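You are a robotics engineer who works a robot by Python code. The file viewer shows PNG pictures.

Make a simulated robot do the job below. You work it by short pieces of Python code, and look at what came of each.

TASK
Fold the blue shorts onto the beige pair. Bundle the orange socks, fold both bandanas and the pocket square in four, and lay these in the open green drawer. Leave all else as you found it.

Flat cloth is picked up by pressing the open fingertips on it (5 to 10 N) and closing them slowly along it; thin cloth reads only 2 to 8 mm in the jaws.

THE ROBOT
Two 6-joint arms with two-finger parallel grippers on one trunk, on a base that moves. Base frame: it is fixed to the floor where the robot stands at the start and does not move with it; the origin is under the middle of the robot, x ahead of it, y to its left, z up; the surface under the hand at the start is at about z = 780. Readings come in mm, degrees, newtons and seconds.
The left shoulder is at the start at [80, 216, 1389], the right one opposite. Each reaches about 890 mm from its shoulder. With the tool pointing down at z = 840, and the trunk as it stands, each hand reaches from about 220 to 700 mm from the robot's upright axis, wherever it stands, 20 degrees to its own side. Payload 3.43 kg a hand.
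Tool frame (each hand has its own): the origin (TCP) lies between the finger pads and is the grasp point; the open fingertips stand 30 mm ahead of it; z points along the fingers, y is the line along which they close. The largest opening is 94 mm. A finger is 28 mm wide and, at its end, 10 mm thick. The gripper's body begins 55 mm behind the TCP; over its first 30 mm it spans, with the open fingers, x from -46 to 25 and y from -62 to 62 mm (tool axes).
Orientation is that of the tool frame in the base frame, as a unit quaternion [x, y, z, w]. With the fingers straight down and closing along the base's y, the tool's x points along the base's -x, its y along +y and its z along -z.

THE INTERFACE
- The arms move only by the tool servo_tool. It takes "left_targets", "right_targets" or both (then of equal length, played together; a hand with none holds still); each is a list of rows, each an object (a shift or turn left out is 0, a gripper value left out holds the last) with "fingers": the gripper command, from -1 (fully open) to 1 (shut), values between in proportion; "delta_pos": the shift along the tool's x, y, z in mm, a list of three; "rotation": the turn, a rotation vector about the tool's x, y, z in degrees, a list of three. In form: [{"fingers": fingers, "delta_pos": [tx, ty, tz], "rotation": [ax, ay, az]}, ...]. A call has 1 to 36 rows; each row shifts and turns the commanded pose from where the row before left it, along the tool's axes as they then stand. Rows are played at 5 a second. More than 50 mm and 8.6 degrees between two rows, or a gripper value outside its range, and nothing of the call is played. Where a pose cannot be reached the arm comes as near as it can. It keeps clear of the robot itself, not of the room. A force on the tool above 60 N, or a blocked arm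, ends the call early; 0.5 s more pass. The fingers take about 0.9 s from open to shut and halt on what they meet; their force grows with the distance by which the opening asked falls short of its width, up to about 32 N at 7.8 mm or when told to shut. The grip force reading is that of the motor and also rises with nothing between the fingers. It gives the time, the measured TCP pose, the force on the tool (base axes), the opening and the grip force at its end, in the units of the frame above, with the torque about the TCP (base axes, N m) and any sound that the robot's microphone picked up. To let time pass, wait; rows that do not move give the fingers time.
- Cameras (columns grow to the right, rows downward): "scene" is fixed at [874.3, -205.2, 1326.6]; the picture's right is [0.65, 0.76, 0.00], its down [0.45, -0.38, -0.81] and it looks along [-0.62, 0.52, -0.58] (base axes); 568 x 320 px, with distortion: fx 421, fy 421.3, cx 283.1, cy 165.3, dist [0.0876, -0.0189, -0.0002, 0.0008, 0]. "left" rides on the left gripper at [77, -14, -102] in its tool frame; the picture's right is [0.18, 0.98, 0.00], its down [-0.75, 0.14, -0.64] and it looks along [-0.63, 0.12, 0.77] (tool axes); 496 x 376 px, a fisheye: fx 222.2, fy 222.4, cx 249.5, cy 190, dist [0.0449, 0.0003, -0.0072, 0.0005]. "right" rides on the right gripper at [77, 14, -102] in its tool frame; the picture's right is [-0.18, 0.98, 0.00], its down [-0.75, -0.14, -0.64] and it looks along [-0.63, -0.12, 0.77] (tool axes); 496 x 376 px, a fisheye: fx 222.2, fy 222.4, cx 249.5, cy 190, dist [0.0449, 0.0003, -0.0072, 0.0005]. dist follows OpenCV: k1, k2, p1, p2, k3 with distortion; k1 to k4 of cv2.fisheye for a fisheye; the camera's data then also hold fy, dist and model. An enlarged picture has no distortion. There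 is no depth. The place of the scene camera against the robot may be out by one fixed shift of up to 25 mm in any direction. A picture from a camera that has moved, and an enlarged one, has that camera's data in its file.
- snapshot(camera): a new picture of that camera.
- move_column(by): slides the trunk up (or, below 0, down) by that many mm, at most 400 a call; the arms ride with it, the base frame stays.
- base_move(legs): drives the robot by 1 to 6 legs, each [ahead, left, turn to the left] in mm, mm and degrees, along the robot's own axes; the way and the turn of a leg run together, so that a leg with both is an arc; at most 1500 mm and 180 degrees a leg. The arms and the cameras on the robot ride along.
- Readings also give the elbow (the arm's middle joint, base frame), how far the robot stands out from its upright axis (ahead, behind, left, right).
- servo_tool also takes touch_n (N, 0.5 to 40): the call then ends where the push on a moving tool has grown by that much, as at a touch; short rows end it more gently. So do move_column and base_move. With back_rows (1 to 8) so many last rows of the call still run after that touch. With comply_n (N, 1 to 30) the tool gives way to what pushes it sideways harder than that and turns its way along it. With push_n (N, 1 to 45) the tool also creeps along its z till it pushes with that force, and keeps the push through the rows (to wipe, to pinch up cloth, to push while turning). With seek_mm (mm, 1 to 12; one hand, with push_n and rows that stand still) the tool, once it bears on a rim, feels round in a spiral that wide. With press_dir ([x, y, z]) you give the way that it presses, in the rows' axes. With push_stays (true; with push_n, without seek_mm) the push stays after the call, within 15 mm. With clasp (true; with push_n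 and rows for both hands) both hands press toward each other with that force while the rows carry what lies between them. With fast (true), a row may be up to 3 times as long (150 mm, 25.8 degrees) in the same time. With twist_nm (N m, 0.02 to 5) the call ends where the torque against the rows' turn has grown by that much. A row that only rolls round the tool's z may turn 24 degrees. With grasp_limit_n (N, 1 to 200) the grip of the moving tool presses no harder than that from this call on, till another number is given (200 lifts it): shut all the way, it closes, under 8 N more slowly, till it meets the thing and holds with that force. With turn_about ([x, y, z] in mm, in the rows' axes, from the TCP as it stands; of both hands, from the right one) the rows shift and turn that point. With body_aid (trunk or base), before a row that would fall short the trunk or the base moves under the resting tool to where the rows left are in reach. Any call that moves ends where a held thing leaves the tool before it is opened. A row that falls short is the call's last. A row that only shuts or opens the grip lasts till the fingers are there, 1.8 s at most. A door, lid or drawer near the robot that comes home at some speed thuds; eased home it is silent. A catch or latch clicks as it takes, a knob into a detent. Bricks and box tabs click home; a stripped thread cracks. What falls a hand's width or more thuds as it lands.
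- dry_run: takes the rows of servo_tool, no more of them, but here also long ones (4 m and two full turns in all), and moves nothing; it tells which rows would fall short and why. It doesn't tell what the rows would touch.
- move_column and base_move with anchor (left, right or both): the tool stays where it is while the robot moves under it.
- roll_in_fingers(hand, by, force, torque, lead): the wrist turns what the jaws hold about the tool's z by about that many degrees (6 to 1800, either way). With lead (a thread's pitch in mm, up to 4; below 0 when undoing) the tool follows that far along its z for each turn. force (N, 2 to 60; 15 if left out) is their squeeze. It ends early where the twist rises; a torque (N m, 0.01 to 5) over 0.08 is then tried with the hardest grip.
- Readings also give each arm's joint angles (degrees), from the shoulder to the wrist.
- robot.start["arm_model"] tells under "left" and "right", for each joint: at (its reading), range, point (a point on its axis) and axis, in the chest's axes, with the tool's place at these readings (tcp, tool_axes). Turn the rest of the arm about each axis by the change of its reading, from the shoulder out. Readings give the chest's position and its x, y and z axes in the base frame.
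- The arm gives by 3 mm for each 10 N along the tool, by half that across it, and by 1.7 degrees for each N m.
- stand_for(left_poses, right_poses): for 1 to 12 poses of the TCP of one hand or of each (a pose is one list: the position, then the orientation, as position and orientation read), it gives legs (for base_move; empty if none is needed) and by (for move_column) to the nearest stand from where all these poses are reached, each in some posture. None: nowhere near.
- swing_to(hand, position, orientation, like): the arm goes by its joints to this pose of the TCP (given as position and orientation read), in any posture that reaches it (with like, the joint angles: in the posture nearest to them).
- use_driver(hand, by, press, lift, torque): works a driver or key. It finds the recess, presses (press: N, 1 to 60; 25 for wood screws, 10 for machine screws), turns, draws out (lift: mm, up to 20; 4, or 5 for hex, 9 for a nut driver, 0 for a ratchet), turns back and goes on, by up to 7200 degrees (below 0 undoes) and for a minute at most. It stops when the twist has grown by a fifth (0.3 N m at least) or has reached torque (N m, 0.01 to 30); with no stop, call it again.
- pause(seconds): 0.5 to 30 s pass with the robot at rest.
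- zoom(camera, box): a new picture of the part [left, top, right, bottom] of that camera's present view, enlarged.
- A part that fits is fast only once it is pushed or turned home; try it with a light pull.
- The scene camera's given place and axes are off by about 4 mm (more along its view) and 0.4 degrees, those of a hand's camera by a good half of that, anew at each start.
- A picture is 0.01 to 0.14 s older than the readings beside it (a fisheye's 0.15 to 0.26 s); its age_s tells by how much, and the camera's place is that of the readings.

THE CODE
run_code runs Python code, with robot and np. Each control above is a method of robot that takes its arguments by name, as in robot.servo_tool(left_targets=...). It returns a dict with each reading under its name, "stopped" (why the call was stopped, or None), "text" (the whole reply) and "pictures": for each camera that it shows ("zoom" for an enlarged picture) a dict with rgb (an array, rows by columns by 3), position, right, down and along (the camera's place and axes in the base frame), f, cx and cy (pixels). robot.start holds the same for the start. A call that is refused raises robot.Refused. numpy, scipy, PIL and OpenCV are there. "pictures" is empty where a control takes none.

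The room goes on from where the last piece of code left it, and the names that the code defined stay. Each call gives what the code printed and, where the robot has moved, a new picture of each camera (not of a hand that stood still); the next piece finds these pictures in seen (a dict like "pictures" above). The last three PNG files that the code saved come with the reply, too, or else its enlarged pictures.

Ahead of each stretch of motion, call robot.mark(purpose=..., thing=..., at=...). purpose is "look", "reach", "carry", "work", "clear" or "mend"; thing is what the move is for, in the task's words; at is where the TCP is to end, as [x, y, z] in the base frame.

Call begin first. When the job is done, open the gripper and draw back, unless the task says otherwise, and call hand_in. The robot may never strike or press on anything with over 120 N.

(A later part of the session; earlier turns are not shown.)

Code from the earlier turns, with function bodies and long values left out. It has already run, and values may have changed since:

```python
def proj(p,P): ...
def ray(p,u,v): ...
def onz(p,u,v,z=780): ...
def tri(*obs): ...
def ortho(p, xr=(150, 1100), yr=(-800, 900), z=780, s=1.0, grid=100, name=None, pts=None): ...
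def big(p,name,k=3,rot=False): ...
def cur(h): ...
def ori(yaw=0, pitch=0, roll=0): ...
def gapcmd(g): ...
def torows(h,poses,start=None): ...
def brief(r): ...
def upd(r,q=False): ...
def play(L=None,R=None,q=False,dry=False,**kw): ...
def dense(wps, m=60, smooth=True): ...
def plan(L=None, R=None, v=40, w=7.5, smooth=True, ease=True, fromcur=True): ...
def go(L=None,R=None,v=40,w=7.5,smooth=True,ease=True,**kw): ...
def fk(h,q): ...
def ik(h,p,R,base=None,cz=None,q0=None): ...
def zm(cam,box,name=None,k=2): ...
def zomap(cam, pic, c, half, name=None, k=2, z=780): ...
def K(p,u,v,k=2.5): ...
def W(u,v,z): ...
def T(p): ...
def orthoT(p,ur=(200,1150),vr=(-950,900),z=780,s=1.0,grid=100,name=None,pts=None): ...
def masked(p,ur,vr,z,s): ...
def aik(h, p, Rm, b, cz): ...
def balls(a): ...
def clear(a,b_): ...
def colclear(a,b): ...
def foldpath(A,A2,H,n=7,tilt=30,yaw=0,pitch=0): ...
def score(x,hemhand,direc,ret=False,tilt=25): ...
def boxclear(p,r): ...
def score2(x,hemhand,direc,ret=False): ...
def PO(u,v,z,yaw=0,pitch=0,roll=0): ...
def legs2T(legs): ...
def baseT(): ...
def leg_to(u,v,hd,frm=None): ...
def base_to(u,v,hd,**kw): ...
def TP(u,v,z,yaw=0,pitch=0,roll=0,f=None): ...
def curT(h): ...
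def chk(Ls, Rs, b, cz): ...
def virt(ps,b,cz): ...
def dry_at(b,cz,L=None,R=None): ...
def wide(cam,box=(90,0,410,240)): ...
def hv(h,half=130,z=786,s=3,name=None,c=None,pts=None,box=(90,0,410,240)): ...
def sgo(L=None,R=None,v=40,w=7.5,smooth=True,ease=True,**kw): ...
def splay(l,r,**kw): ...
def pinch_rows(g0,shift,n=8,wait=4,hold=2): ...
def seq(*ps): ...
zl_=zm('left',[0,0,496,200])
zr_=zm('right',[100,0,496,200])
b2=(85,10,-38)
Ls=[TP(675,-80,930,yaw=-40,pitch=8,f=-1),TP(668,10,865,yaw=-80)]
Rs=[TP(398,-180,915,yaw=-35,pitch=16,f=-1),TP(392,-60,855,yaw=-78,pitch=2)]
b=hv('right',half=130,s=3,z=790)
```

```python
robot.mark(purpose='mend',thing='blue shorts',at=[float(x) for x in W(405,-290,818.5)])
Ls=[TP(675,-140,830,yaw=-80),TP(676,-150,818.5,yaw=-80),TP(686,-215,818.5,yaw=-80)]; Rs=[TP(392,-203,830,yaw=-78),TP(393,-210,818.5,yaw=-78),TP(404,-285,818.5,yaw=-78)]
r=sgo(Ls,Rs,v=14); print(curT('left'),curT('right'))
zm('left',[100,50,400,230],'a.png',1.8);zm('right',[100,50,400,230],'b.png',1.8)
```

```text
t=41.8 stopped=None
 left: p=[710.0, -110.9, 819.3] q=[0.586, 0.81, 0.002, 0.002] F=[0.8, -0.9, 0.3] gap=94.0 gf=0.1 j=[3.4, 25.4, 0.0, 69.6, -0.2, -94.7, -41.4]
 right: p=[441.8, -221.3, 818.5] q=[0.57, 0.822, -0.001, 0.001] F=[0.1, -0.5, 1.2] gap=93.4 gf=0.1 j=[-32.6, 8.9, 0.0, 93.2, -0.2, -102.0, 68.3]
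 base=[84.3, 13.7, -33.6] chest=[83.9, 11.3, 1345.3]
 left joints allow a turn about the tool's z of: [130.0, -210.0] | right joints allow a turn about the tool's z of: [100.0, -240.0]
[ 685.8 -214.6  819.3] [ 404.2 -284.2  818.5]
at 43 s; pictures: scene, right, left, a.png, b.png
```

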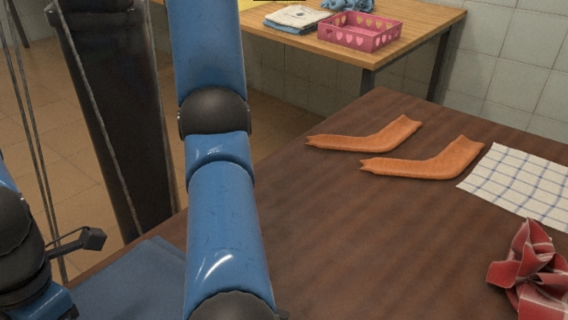

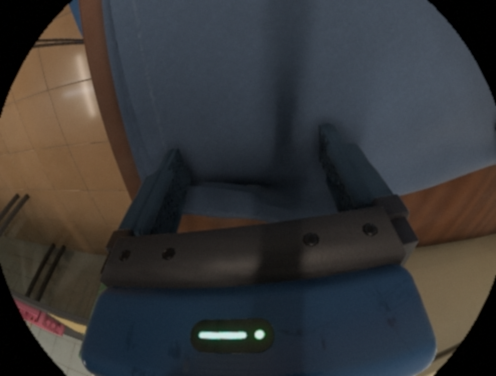

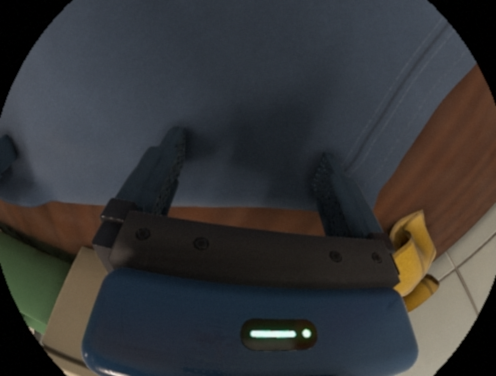

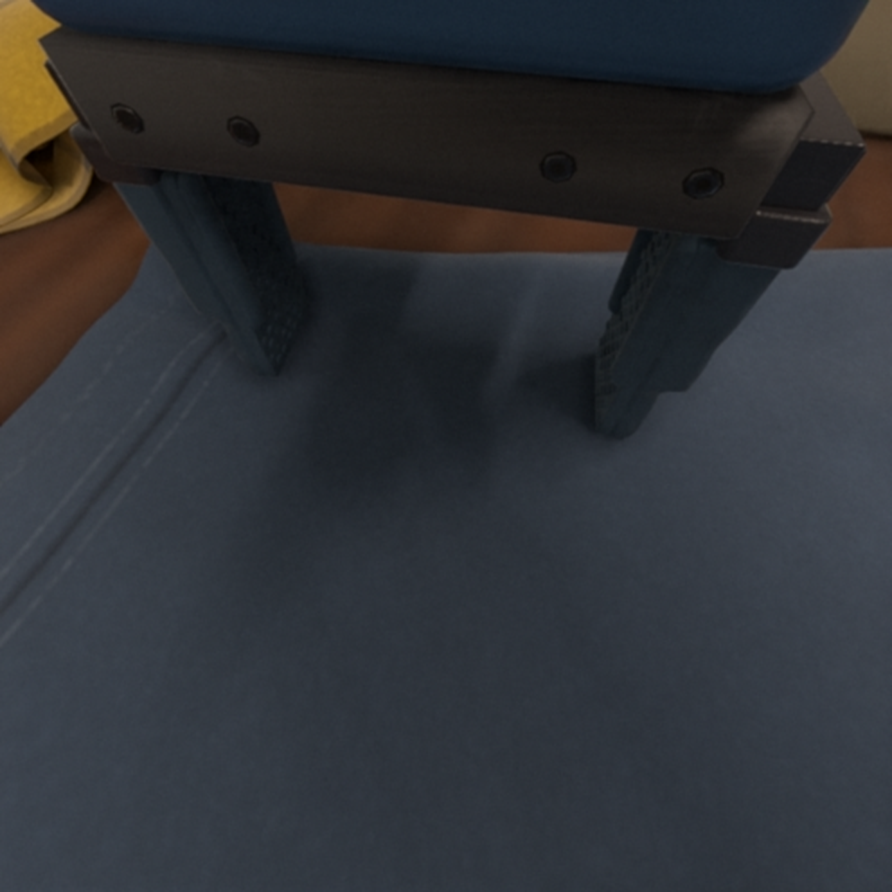

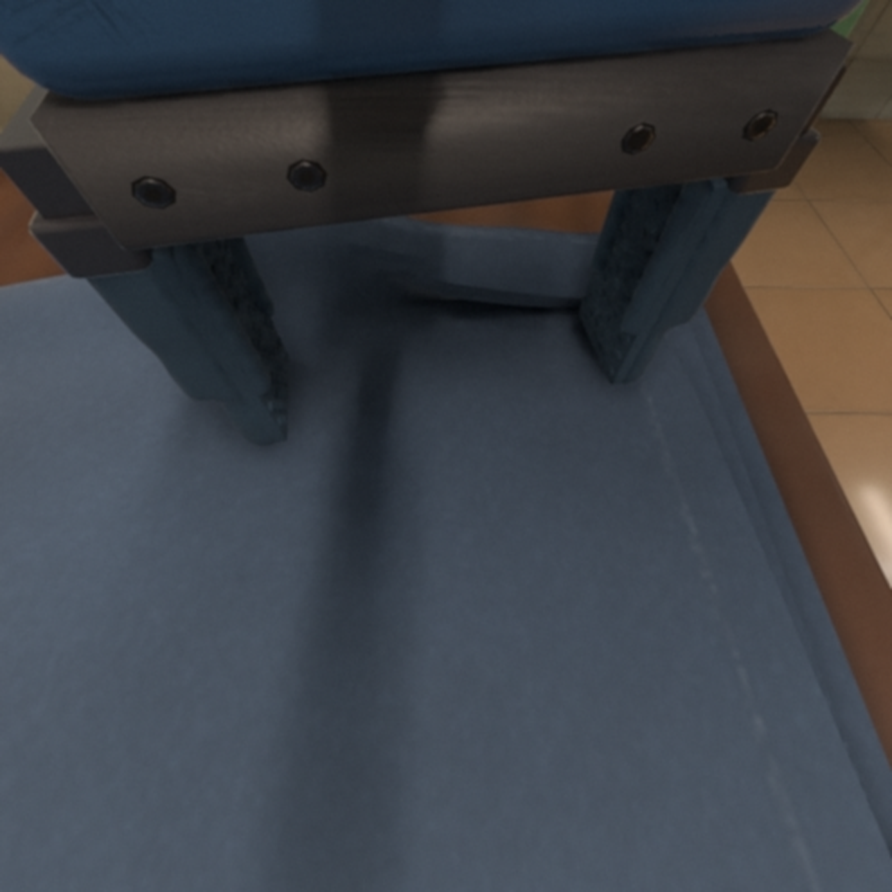

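```python
robot.mark(purpose='mend',thing='blue shorts',at=[float(x) for x in W(412,-340,818.5)])
Ls=[TP(688,-225,835,yaw=-80),TP(685,-230,870,yaw=-85,pitch=2),TP(660,-230,920,yaw=-100,pitch=0,roll=12)]; Rs=[TP(412,-340,818.5,yaw=-78),TP(414,-345,845,yaw=-72),TP(425,-330,925,yaw=-40,pitch=20)]
r=sgo(Ls,Rs,v=25); print(curT('left'),curT('right'))
zl_=zm('left',[0,0,496,200]); zr_=zm('right',[60,0,496,200])
orthoT(zl_,(280,860),(-400,40),z=790,s=1.6,grid=50,name='a.png');orthoT(zr_,(280,860),(-400,40),z=790,s=1.6,grid=50,name='b.png')
```

```text
t=45.0 stopped=None
 left: p=[687.3, -129.2, 919.7] q=[0.711, 0.696, 0.07, 0.072] F=[0.4, -0.7, -0.6] gap=94.0 gf=0.1 j=[-2.3, 20.7, 0.0, 94.5, -6.8, -105.6, -57.6]
 right: p=[468.4, -263.3, 926.1] q=[0.269, 0.947, -0.046, 0.168] F=[1.7, 0.1, 1.0] gap=93.4 gf=0.0 j=[-31.6, 7.7, 0.0, 112.5, -9.8, -102.3, 25.9]
 base=[84.2, 13.7, -33.6] chest=[83.8, 11.4, 1345.3]
 left joints allow a turn about the tool's z of: [110.0, -230.0] | right joints allow a turn about the tool's z of: [140.0, -190.0]
[ 660.7 -229.4  919.7] [ 424.3 -329.6  926.1]
at 45 s; pictures: scene, right, left, a.png, b.png
```

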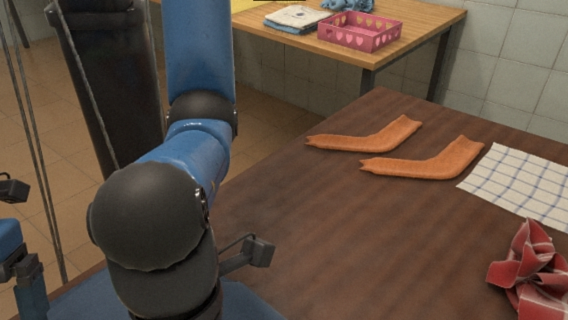

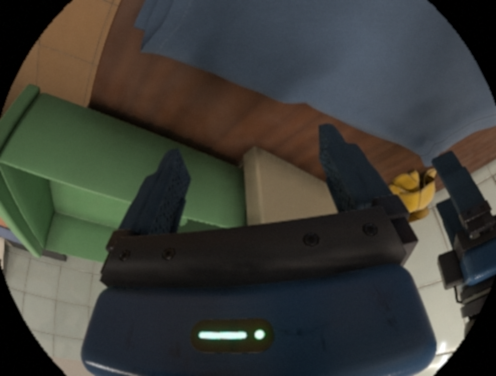

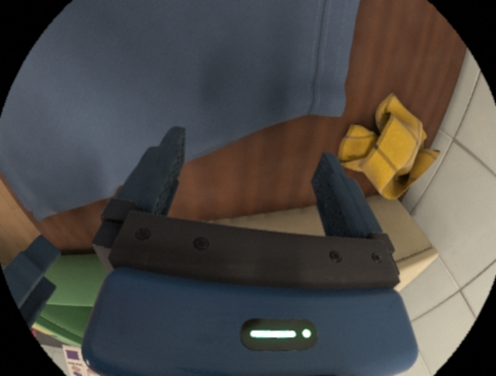

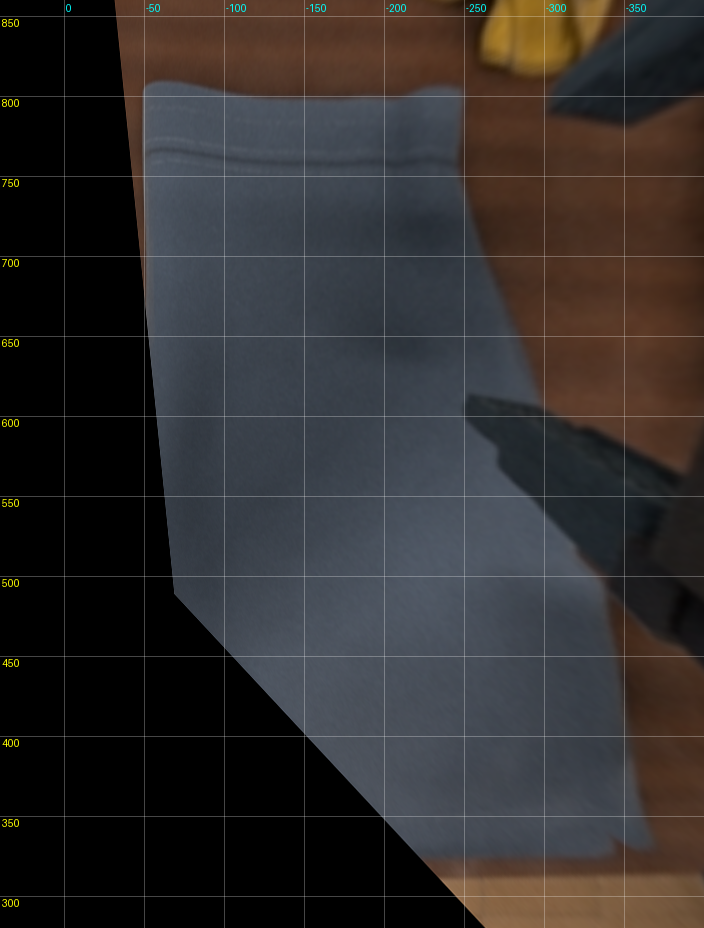

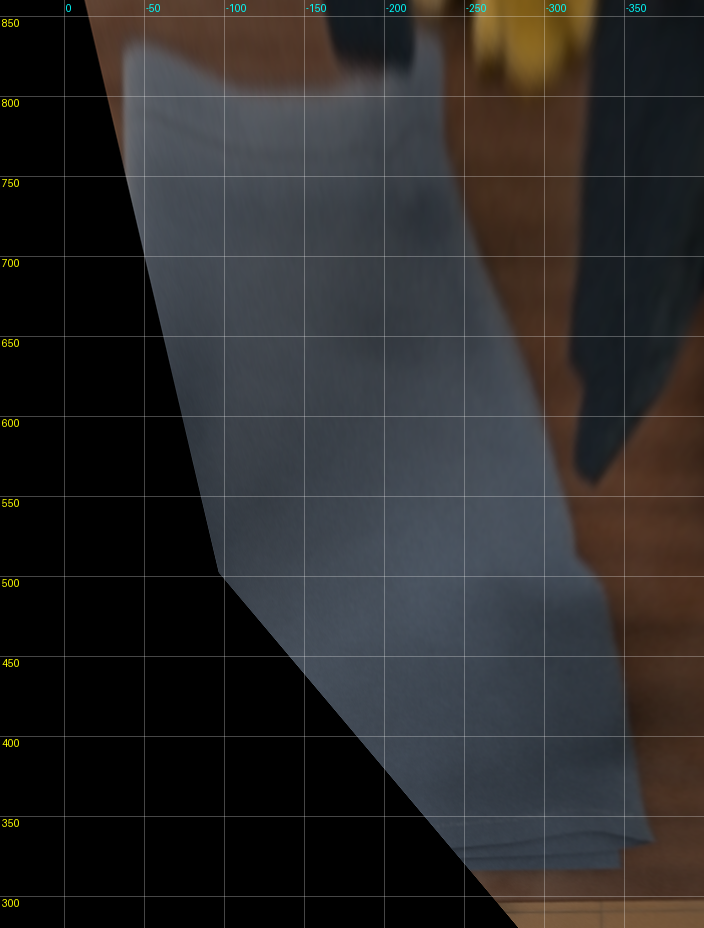

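```python
bp=(20,-175,0); bq=(0,-590,0)
for yr in(90,-90):
    sg=-1 if yr>0 else 1
    print('right yaw',yr)
    Ls=[TP(558,-88,900,yaw=-60),TP(558,-88,814,yaw=-90)];Rs=[TP(558,-272,900,yaw=yr/3),TP(558,-272,814,yaw=yr)]
    chk(Ls,Rs,bp,1345); dry_at(bp,1345,Ls,Rs)
    Ls=[TP(558,-88,970,yaw=-60),TP(558,-88,970,yaw=-90),TP(600,-88,1100,yaw=-90,roll=15),TP(660,-88,1215,yaw=-90,roll=32)];Rs=[TP(558,-272,970,yaw=yr/3),TP(558,-272,970,yaw=yr),TP(600,-272,1100,yaw=yr,roll=15*sg),TP(660,-272,1215,yaw=yr,roll=32*sg)]
    chk(Ls,Rs,bp,1500); dry_at(bp,1500,Ls,Rs)
    pp=[(640,1215,32),(825,1200,40),(720,1090,45),(600,995,45)]
    Ls=[TP(558,-500,970,yaw=-60)]+[TP(u,-503,z,yaw=-90,roll=t) for u,z,t in pp];Rs=[TP(558,-690,970,yaw=yr/3)]+[TP(u,-687,z,yaw=yr,roll=t*sg) for u,z,t in pp]
    chk(Ls,Rs,bq,1500); dry_at(bq,1500,Ls,Rs)
```

```text
right yaw 90
L [558. -88. 900.] [-16.  27.  85. 112.] vio 0 R [ 558. -272.  900.] [ 15.  27.  85. 112.] vio 0 arm-arm 48 col 111 box 50
L [558. -88. 814.] [-16.  25.  72.  97.] vio 0 R [ 558. -272.  814.] [15. 25. 73. 97.] vio 0 arm-arm 48 col 105 box 44
every row is in reach
L [558. -88. 970.] [-16.  25.  72.  97.] vio 0 R [ 558. -272.  970.] [15. 25. 73. 98.] vio 0 arm-arm 48 col 105 box 126
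L [558. -88. 970.] [-16.  25.  72.  97.] vio 0 R [ 558. -272.  970.] [15. 25. 73. 98.] vio 0 arm-arm 48 col 105 box 126
L [ 600.  -88. 1100.] [-16.  28.  91. 104.] vio 0 R [ 600. -272. 1100.] [ 15.  27.  92. 105.] vio 0 arm-arm 48 col 111 box 189
L [ 660.  -88. 1215.] [-16.  35.  97. 101.] vio 0 R [ 660. -272. 1215.] [ 15.  35.  98. 101.] vio 0 arm-arm 48 col 133 box 216
every row is in reach
L [ 558. -500.  970.] [-15.  29.  67.  96.] vio 0 R [ 558. -690.  970.] [14. 28. 68. 96.] vio 0 arm-arm 54 col 116 box 61
L [ 640. -503. 1215.] [-16.  35.  97. 101.] vio 0 R [ 640. -687. 1215.] [ 15.  35.  98. 101.] vio 0 arm-arm 48 col 133 box 203
L [ 825. -503. 1200.] [-12.  58.  47.  66.] vio 0 R [ 825. -687. 1200.] [11. 58. 48. 66.] vio 0 arm-arm 48 col 207 box 270
L [ 720. -503. 1090.] [-15.  32.  72.  61.] vio 0 R [ 720. -687. 1090.] [13. 32. 73. 61.] vio 0 arm-arm 48 col 127 box 155
L [ 600. -503.  995.] [-19.  12.  84.  54.] vio 0 R [ 600. -687.  995.] [18. 12. 84. 53.] vio 0 arm-arm 48 col 71 box 60
every row is in reach
right yaw -90
L [558. -88. 900.] [-16.  27.  85. 112.] vio 0 R [ 558. -272.  900.] [ 15.  27.  85. 112.] vio 0 arm-arm 48 col 111 box 50
L [558. -88. 814.] [-16.  25.  72.  97.] vio 0 R [ 558. -272.  814.] [15. 25. 73. 97.] vio 0 arm-arm 20 col 105 box 44
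every row is in reach
L [558. -88. 970.] [-16.  25.  72.  97.] vio 0 R [ 558. -272.  970.] [15. 25. 73. 98.] vio 0 arm-arm 48 col 105 box 126
L [558. -88. 970.] [-16.  25.  72.  97.] vio 0 R [ 558. -272.  970.] [15. 25. 73. 98.] vio 0 arm-arm 20 col 105 box 126
L [ 600.  -88. 1100.] [-16.  28.  91. 104.] vio 0 R [ 600. -272. 1100.] [ 15.  27.  92. 105.] vio 0 arm-arm 20 col 111 box 189
L [ 660.  -88. 1215.] [-16.  35.  97. 101.] vio 0 R [ 660. -272. 1215.] [ 15.  35.  98. 101.] vio 0 arm-arm 20 col 133 box 216
every row is in reach
L [ 558. -500.  970.] [-15.  29.  67.  96.] vio 0 R [ 558. -690.  970.] [14. 28. 68. 96.] vio 0 arm-arm 54 col 116 box 61
L [ 640. -503. 1215.] [-16.  35.  97. 101.] vio 0 R [ 640. -687. 1215.] [ 15.  35.  98. 101.] vio 0 arm-arm 20 col 133 box 203
L [ 825. -503. 1200.] [-12.  58.  47.  66.] vio 0 R [ 825. -687. 1200.] [11. 58. 48. 66.] vio 0 arm-arm 20 col 207 box 270
L [ 720. -503. 1090.] [-15.  32.  72.  61.] vio 0 R [ 720. -687. 1090.] [13. 32. 73. 61.] vio 0 arm-arm 20 col 127 box 155
L [ 600. -503.  995.] [-19.  12.  84.  54.] vio 0 R [ 600. -687.  995.] [18. 12. 84. 53.] vio 0 arm-arm 20 col 71 box 60
every row is in reach
at 45 s; pictures: scene
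```

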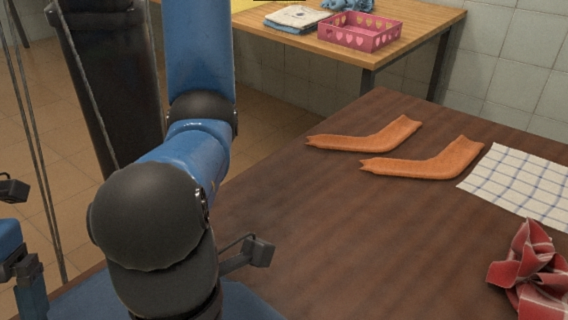

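```python
robot.mark(purpose='reach',thing='blue shorts',at=[float(x) for x in W(560,-272,850)])
r=base_to(5,-175,0); print(curT('left'),curT('right'))
Ls=[TP(590,-30,910,yaw=-75,roll=5,f=gapcmd(84)),TP(560,-88,860,yaw=-90)];Rs=[TP(520,-240,910,yaw=45,pitch=5,f=gapcmd(84)),TP(560,-272,860,yaw=90)]
r=sgo(Ls,Rs); print(curT('left'),curT('right'))
zl_=zm('left',[0,0,496,200]); zr_=zm('right',[0,0,496,200])
orthoT(zl_,(280,860),(-400,40),z=788,s=1.6,grid=50,name='a.png',pts=[curT('left')]);orthoT(zr_,(280,860),(-400,40),z=788,s=1.6,grid=50,name='b.png',pts=[curT('right')])
```

```text
t=47.6 stopped=None
 left: p=[572.9, 126.7, 919.2] q=[0.416, 0.904, 0.09, 0.041] F=[2.4, -2.3, 0.4] gap=94.0 gf=0.0 j=[-2.3, 20.7, 0.0, 94.4, -6.8, -105.5, -57.5]
 right: p=[499.7, -119.8, 925.2] q=[-0.085, 0.981, 0.017, 0.173] F=[1.3, -0.3, 1.6] gap=93.4 gf=0.0 j=[-31.4, 7.7, 0.0, 112.4, -9.7, -102.2, 25.9]
 base=[30.8, -173.3, 7.9] chest=[29.1, -170.2, 1345.3]
baseT [   4.8 -175.9   -0.6]
[585.3  40.6 919.2] [ 476.5 -192.3  925.2]
t=51.4 stopped=None
 left: p=[567.3, -4.9, 860.9] q=[0.652, 0.758, 0.002, 0.002] F=[2.8, -0.1, 0.8] gap=84.0 gf=0.1 j=[-14.8, 22.7, 0.0, 81.2, -0.1, -103.7, -74.7]
 right: p=[594.6, -187.7, 859.8] q=[0.758, -0.653, 0.0, 0.001] F=[0.1, -0.6, 1.1] gap=84.5 gf=0.0 j=[-14.3, 23.0, 0.0, 80.6, -0.1, -103.7, -76.3]
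 base=[30.9, -173.7, 7.9] chest=[29.4, -171.9, 1345.3]
 left joints allow a turn about the tool's z of: [90.0, -240.0] | right joints allow a turn about the tool's z of: [240.0, -90.0]
[560.3 -88.7 860.9] [ 560.3 -273.5  859.8]
at 51 s; pictures: scene, right, left, a.png, b.png
```

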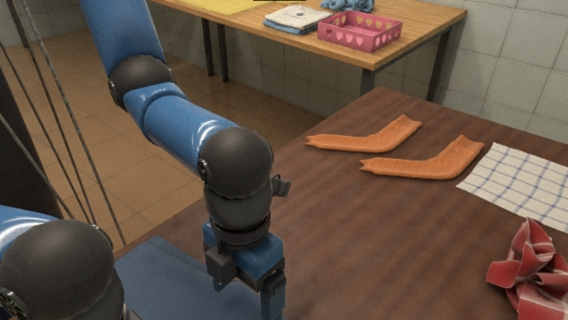

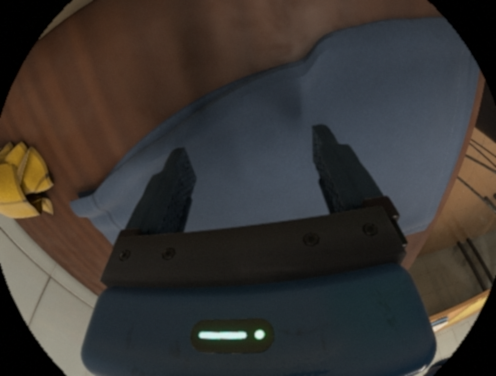

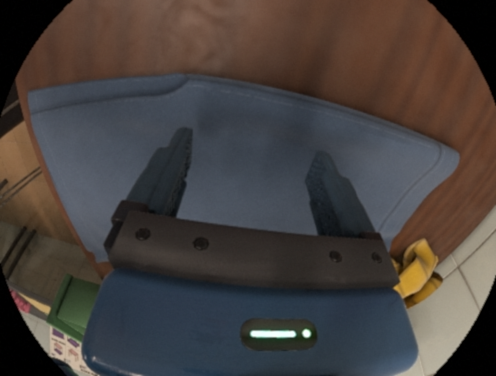

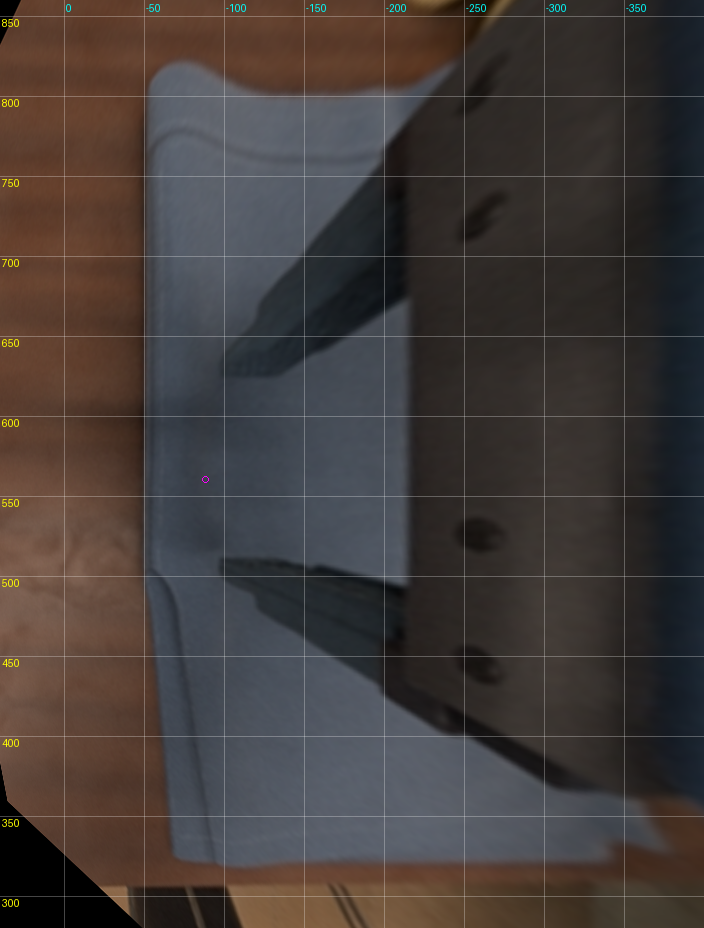

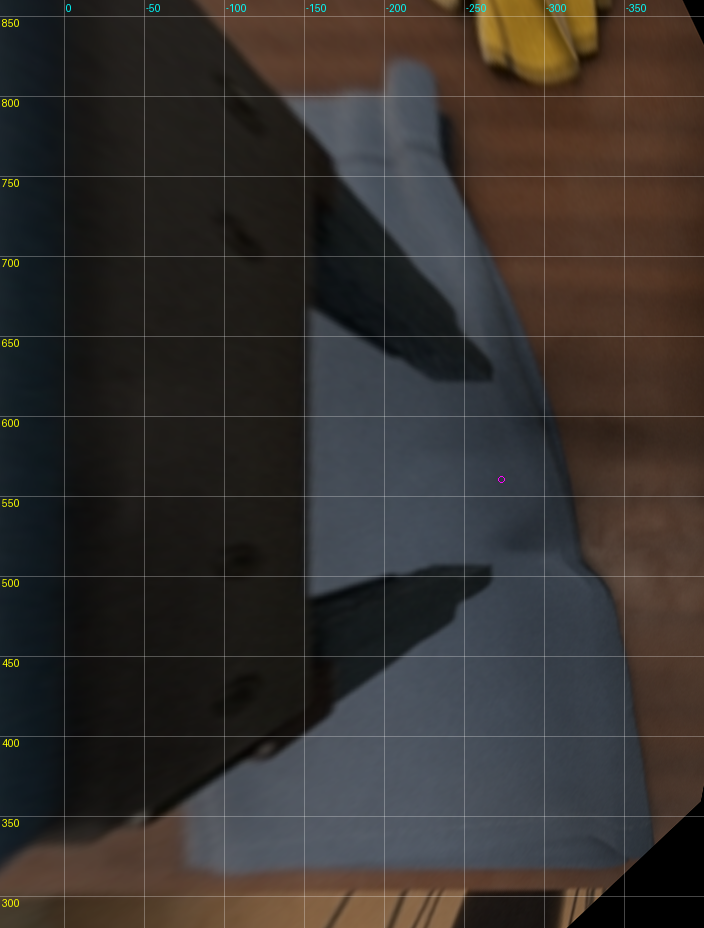

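```python
robot.mark(purpose='reach',thing='blue shorts',at=[float(x) for x in W(560,-274,815)])
r=sgo([TP(560,-86,819,yaw=-90)],[TP(560,-274,819,yaw=90)],v=22,q=True)
r=upd(robot.servo_tool(left_targets=pinch_rows(84,0,n=11,wait=6),right_targets=pinch_rows(84,0,n=11,wait=6),push_n=8))
print(curT('left'),curT('right'))
zm('left',[140,30,370,230],'a.png',1.6);zm('right',[140,30,370,230],'b.png',1.6)
```

```text
t=58.2 stopped=None
 left: p=[565.7, -2.7, 815.4] q=[0.655, 0.756, 0.003, 0.002] F=[0.0, -1.4, 7.6] gap=12.4 gf=29.9 j=[-14.5, 22.1, 0.0, 73.8, -0.1, -95.7, -75.3]
 right: p=[593.8, -186.9, 816.5] q=[0.759, -0.651, 0.003, -0.002] F=[1.6, 1.2, 8.4] gap=10.0 gf=32.2 j=[-14.4, 22.5, 0.0, 73.5, -0.2, -95.7, -76.4]
 base=[30.9, -173.8, 7.9] chest=[27.5, -172.1, 1345.4]
 left joints allow a turn about the tool's z of: [90.0, -240.0] | right joints allow a turn about the tool's z of: [240.0, -90.0]
[559.1 -86.3 815.4] [ 559.7 -272.6  816.5]
at 58 s; pictures: scene, right, left, a.png, b.png
```

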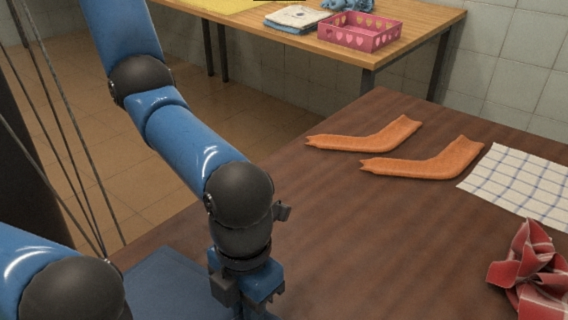

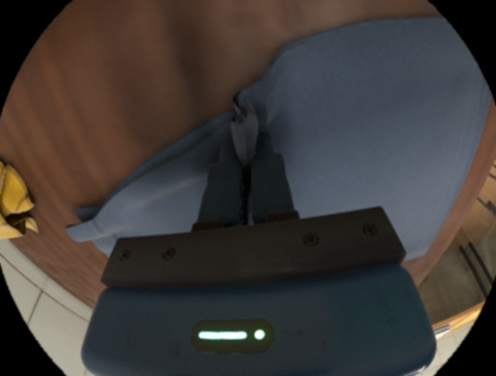

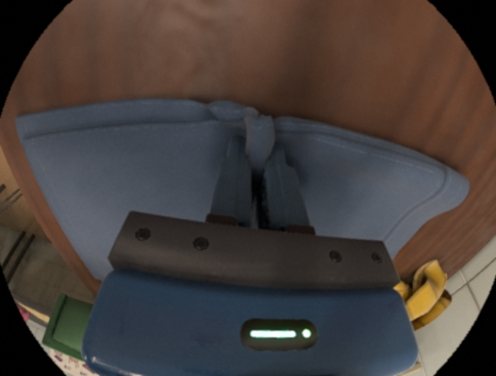

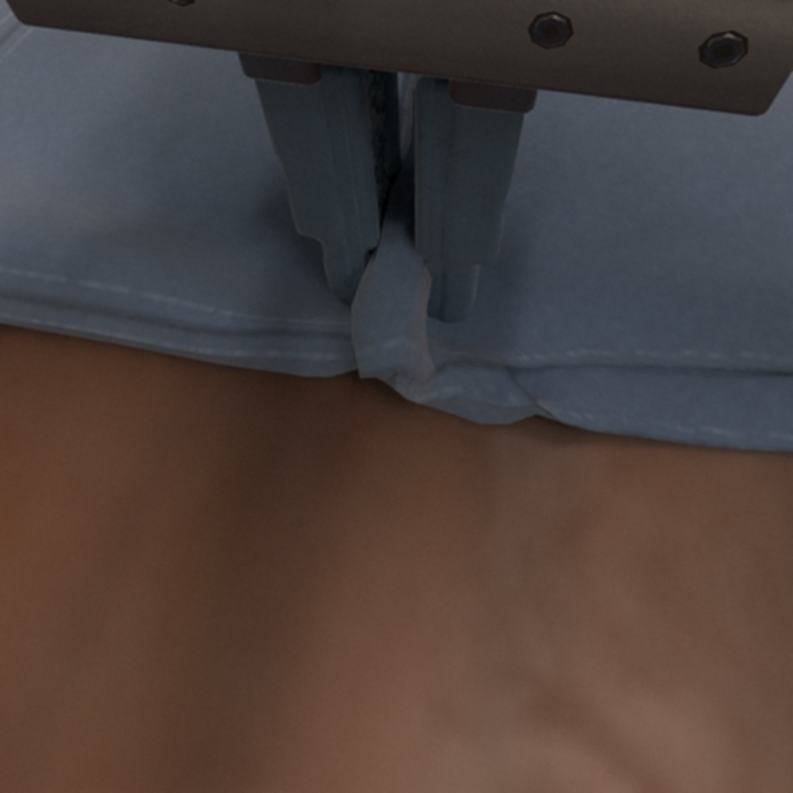

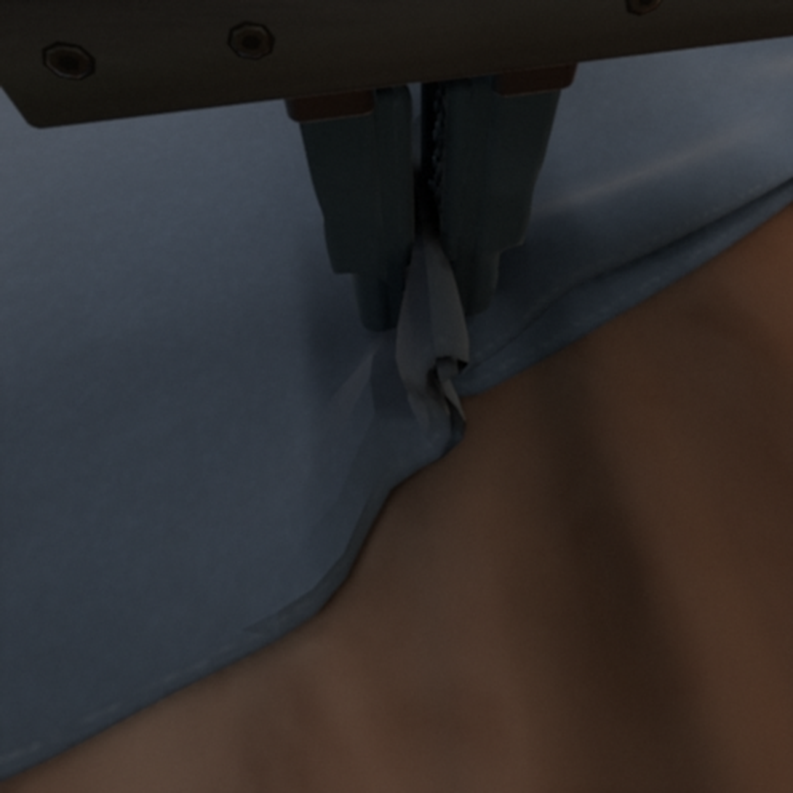

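```python
robot.mark(purpose='carry',thing='blue shorts',at=[float(x) for x in W(650,-273,1215)])
r=upd(robot.move_column(by=158),q=True); brief(r)
if not r['stopped'] and r['left_finger_gap']>7 and r['right_finger_gap']>7:
    Ls=[TP(575,-86,1050,yaw=-90,roll=8),TP(655,-86,1215,yaw=-90,roll=32)];Rs=[TP(575,-273,1050,yaw=90,roll=-8),TP(655,-273,1215,yaw=90,roll=-32)]
    r=sgo(Ls,Rs,v=28)
```

```text
t=60.7 stopped=None
 left: p=[566.3, -2.4, 967.6] q=[0.655, 0.756, -0.003, 0.0] F=[0.8, -0.9, -0.7] gap=10.5 gf=31.7 j=[-14.4, 22.3, 0.0, 72.8, 0.3, -95.2, -75.4]
 right: p=[594.2, -188.4, 969.9] q=[0.759, -0.651, 0.002, 0.002] F=[0.0, 0.2, -0.5] gap=9.5 gf=29.9 j=[-14.3, 22.4, 0.0, 73.1, -0.3, -95.5, -76.5]
 base=[30.9, -173.7, 7.9] chest=[30.1, -171.8, 1503.2]
t=64.4 stopped=None
 left: p=[659.8, 10.8, 1215.3] q=[0.626, 0.73, 0.21, 0.177] F=[2.4, -0.1, -1.5] gap=10.3 gf=31.8 j=[-15.2, 30.2, 0.0, 101.0, -8.7, -100.1, -78.0]
 right: p=[687.5, -174.0, 1216.2] q=[0.726, -0.63, 0.179, -0.209] F=[1.4, 0.6, -1.2] gap=9.5 gf=30.1 j=[-14.6, 30.3, 0.0, 100.9, -7.5, -99.9, -78.9]
 base=[30.9, -173.7, 7.9] chest=[29.8, -171.7, 1503.2]
 left joints allow a turn about the tool's z of: [90.0, -250.0] | right joints allow a turn about the tool's z of: [250.0, -90.0]
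at 65 s; pictures: scene, right, left
```

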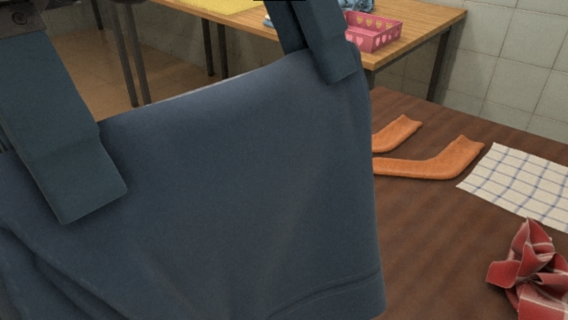

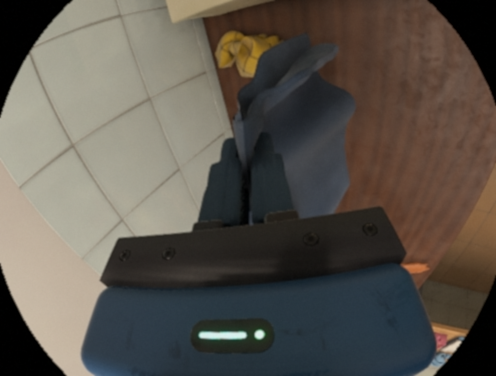

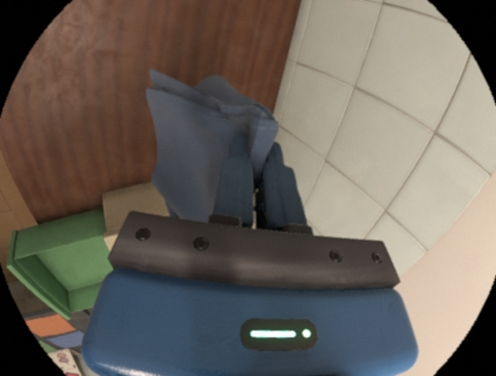

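```python
robot.mark(purpose='carry',thing='blue shorts',at=[float(x) for x in W(650,-678,1215)])
r=base_to(-3,-580,0); print(curT('left'),curT('right'))
zl_=zm('left',[0,0,400,220]); zr_=zm('right',[100,0,496,220])
orthoT(zl_,(450,1000),(-900,-350),z=955,s=1.6,grid=50,name='a.png',pts=[curT('left')]);orthoT(zr_,(450,1000),(-900,-350),z=955,s=1.6,grid=50,name='b.png',pts=[curT('right')])
```

```text
t=67.7 stopped=None
 left: p=[710.6, -386.4, 1215.1] q=[0.625, 0.731, 0.209, 0.178] F=[3.2, -0.5, -1.1] gap=10.3 gf=31.4 j=[-15.1, 30.2, 0.0, 101.0, -8.7, -100.2, -78.1]
 right: p=[739.0, -572.1, 1216.0] q=[0.728, -0.628, 0.179, -0.209] F=[1.8, 1.5, -0.2] gap=9.5 gf=29.5 j=[-14.6, 30.3, 0.0, 100.9, -7.5, -99.9, -78.9]
 base=[79.4, -576.6, 8.1] chest=[81.2, -571.2, 1503.2]
baseT [-6.70e+00 -5.82e+02 -4.00e-01]
[ 645.7 -487.2 1215.1] [ 646.3 -675.  1216. ]
at 68 s; pictures: scene, right, left, a.png, b.png
```

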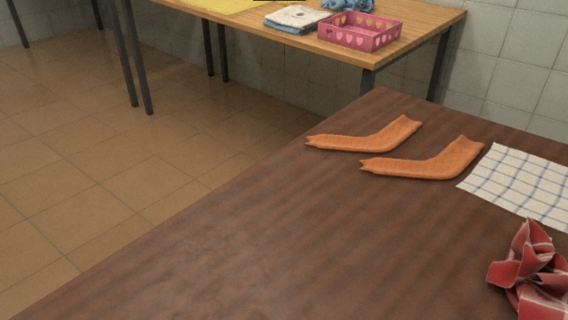

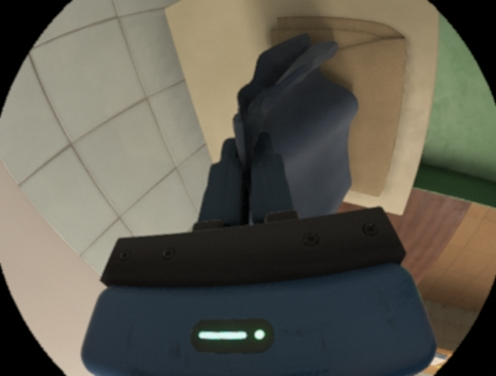

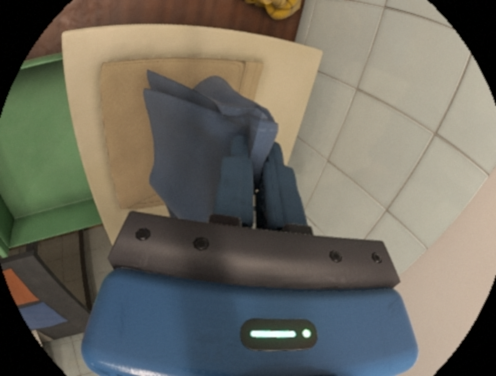

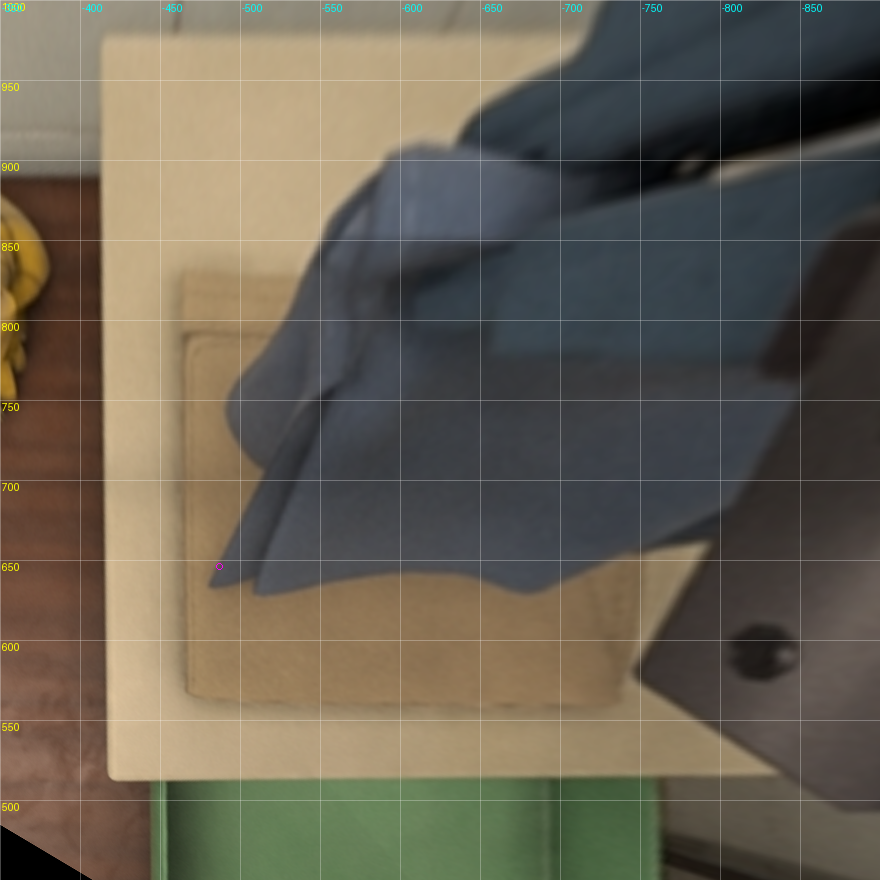

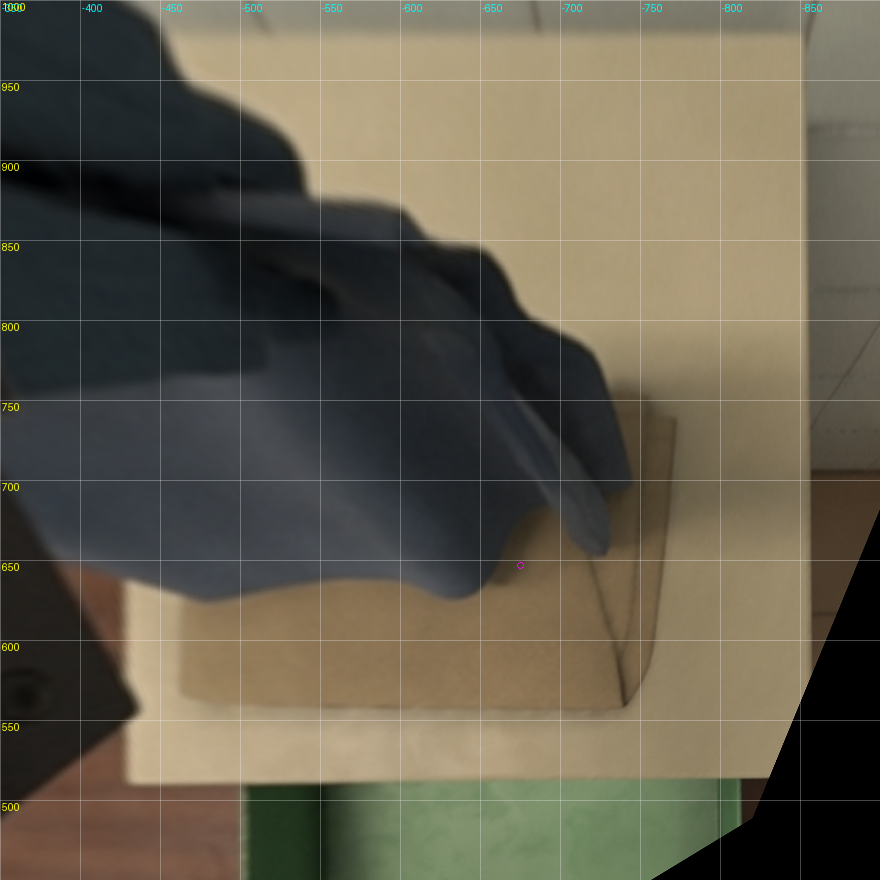

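```python
robot.mark(purpose='carry',thing='blue shorts',at=[float(x) for x in W(590,-682,999)])
pp=[(780,1220,40),(868,1200,46),(815,1165,46),(730,1090,47),(645,1022,48),(590,1000,48)]
Ls=[TP(u,-494,z,yaw=-90,roll=t) for u,z,t in pp];Rs=[TP(u,-682,z,yaw=90,roll=-t) for u,z,t in pp]
r=sgo(Ls,Rs,v=24); print(curT('left'),curT('right'))
zm('left',[60,0,440,230],'a.png',2);zm('right',[60,0,440,230],'b.png',2)
```

```text
t=73.9 stopped=None
 left: p=[657.0, -403.5, 1000.3] q=[0.598, 0.691, 0.31, 0.263] F=[2.9, -0.8, 0.4] gap=7.0 gf=22.9 j=[-19.8, 4.5, 0.0, 91.0, -19.5, -51.0, -64.0]
 right: p=[684.7, -589.4, 999.8] q=[0.692, -0.596, 0.265, -0.31] F=[0.9, 1.8, 0.6] gap=9.2 gf=29.6 j=[-17.3, 3.7, 0.0, 91.8, -16.3, -49.8, -67.7]
 base=[79.4, -576.6, 8.1] chest=[81.8, -574.3, 1503.2]
 left joints allow a turn about the tool's z of: [100.0, -230.0] | right joints allow a turn about the tool's z of: [240.0, -100.0]
[ 590.1 -496.2 1000.3] [ 590.1 -684.1  999.8]
at 74 s; pictures: scene, right, left, a.png, b.png
```

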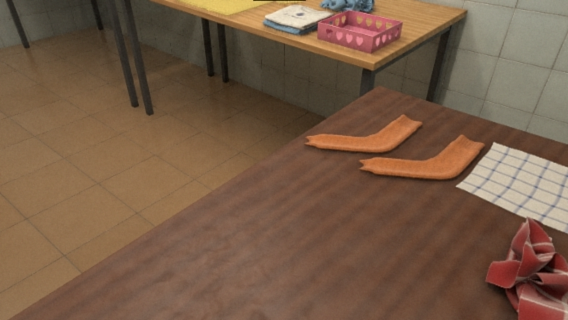

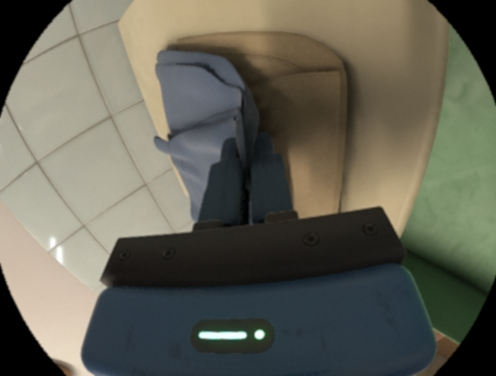

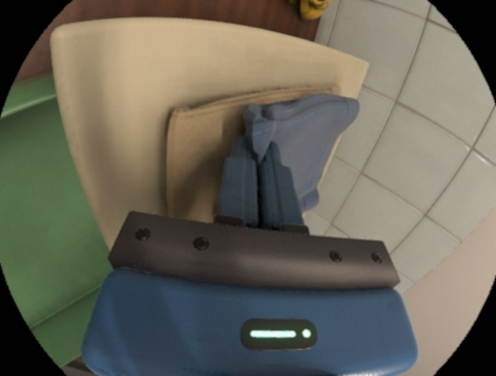

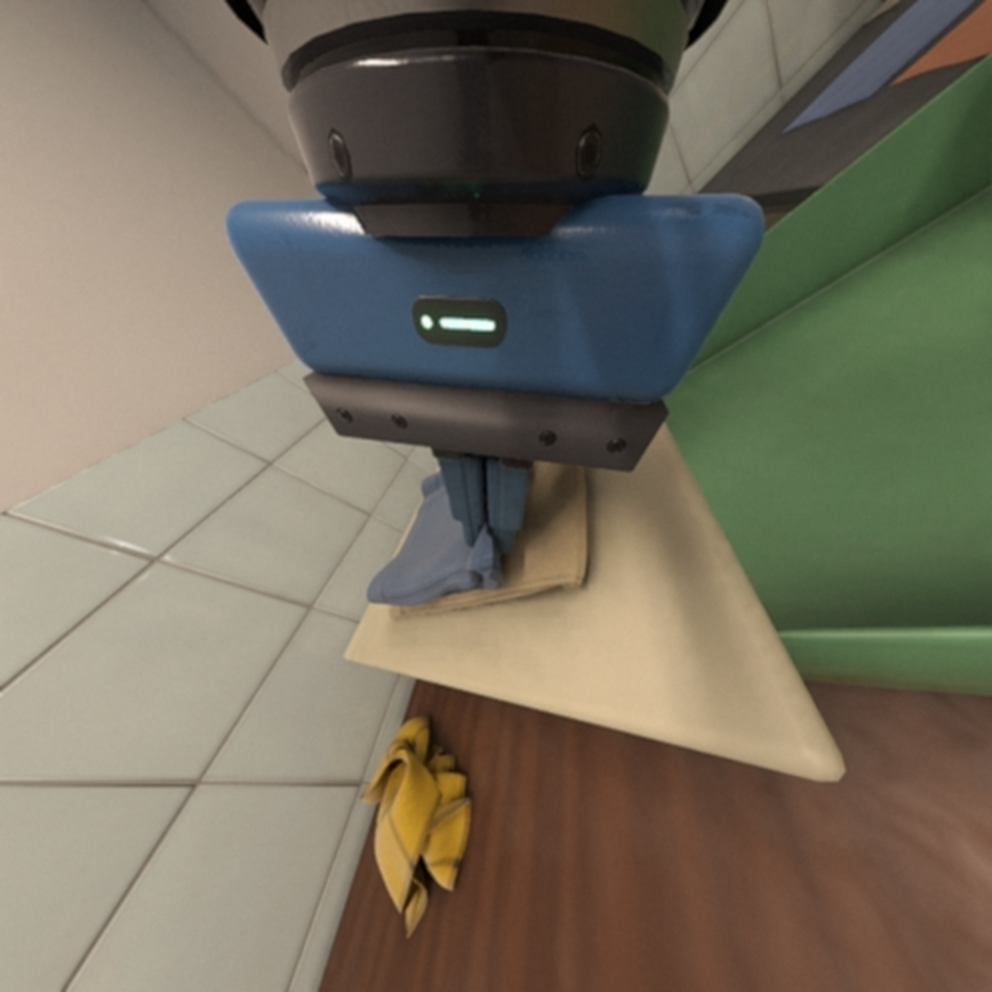

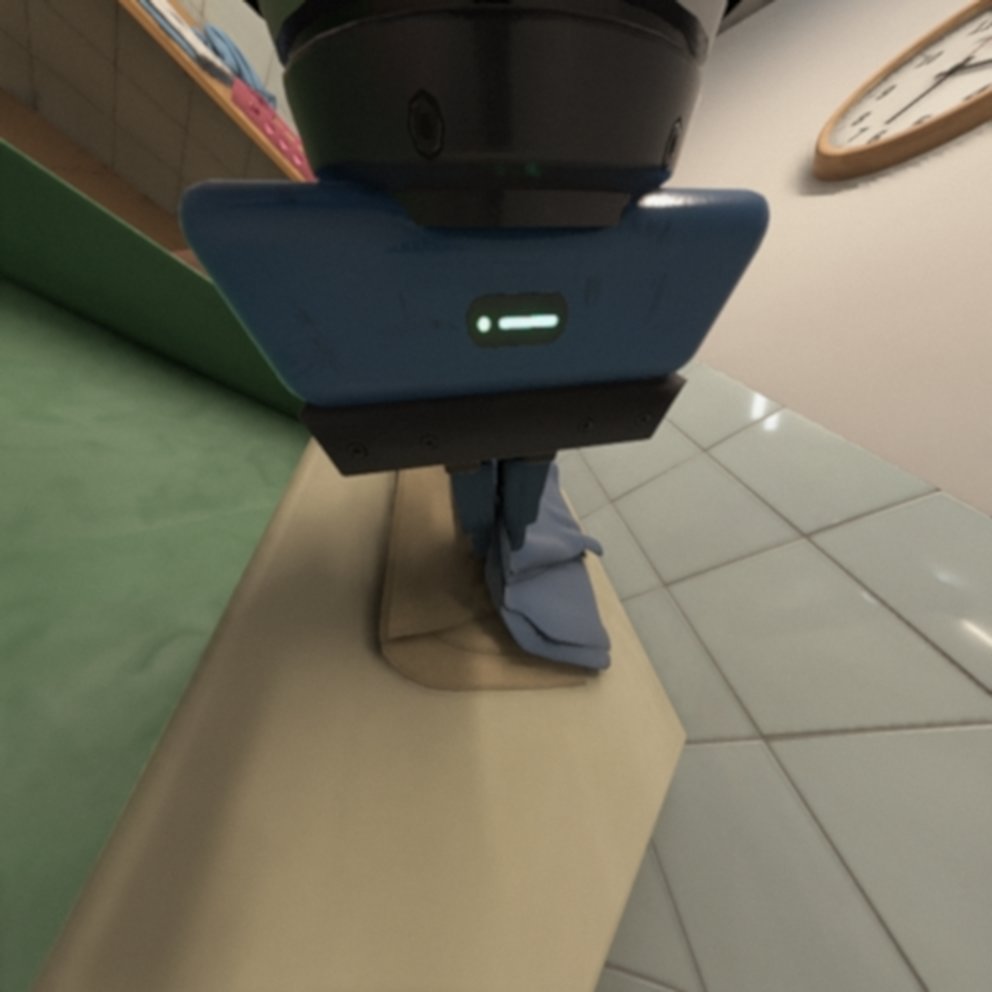

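```python
zl_=zm('left',[160,60,380,230]); zr_=zm('right',[140,30,370,230])
orthoT(zl_,(500,900),(-820,-420),z=962,s=2,grid=50,name='a.png',pts=[curT('left')]);orthoT(zr_,(500,900),(-820,-420),z=962,s=2,grid=50,name='b.png',pts=[curT('right')])
big(zr_,'c.png',2,True)
```

```text
at 74 s; pictures: a.png, b.png, c.png
```

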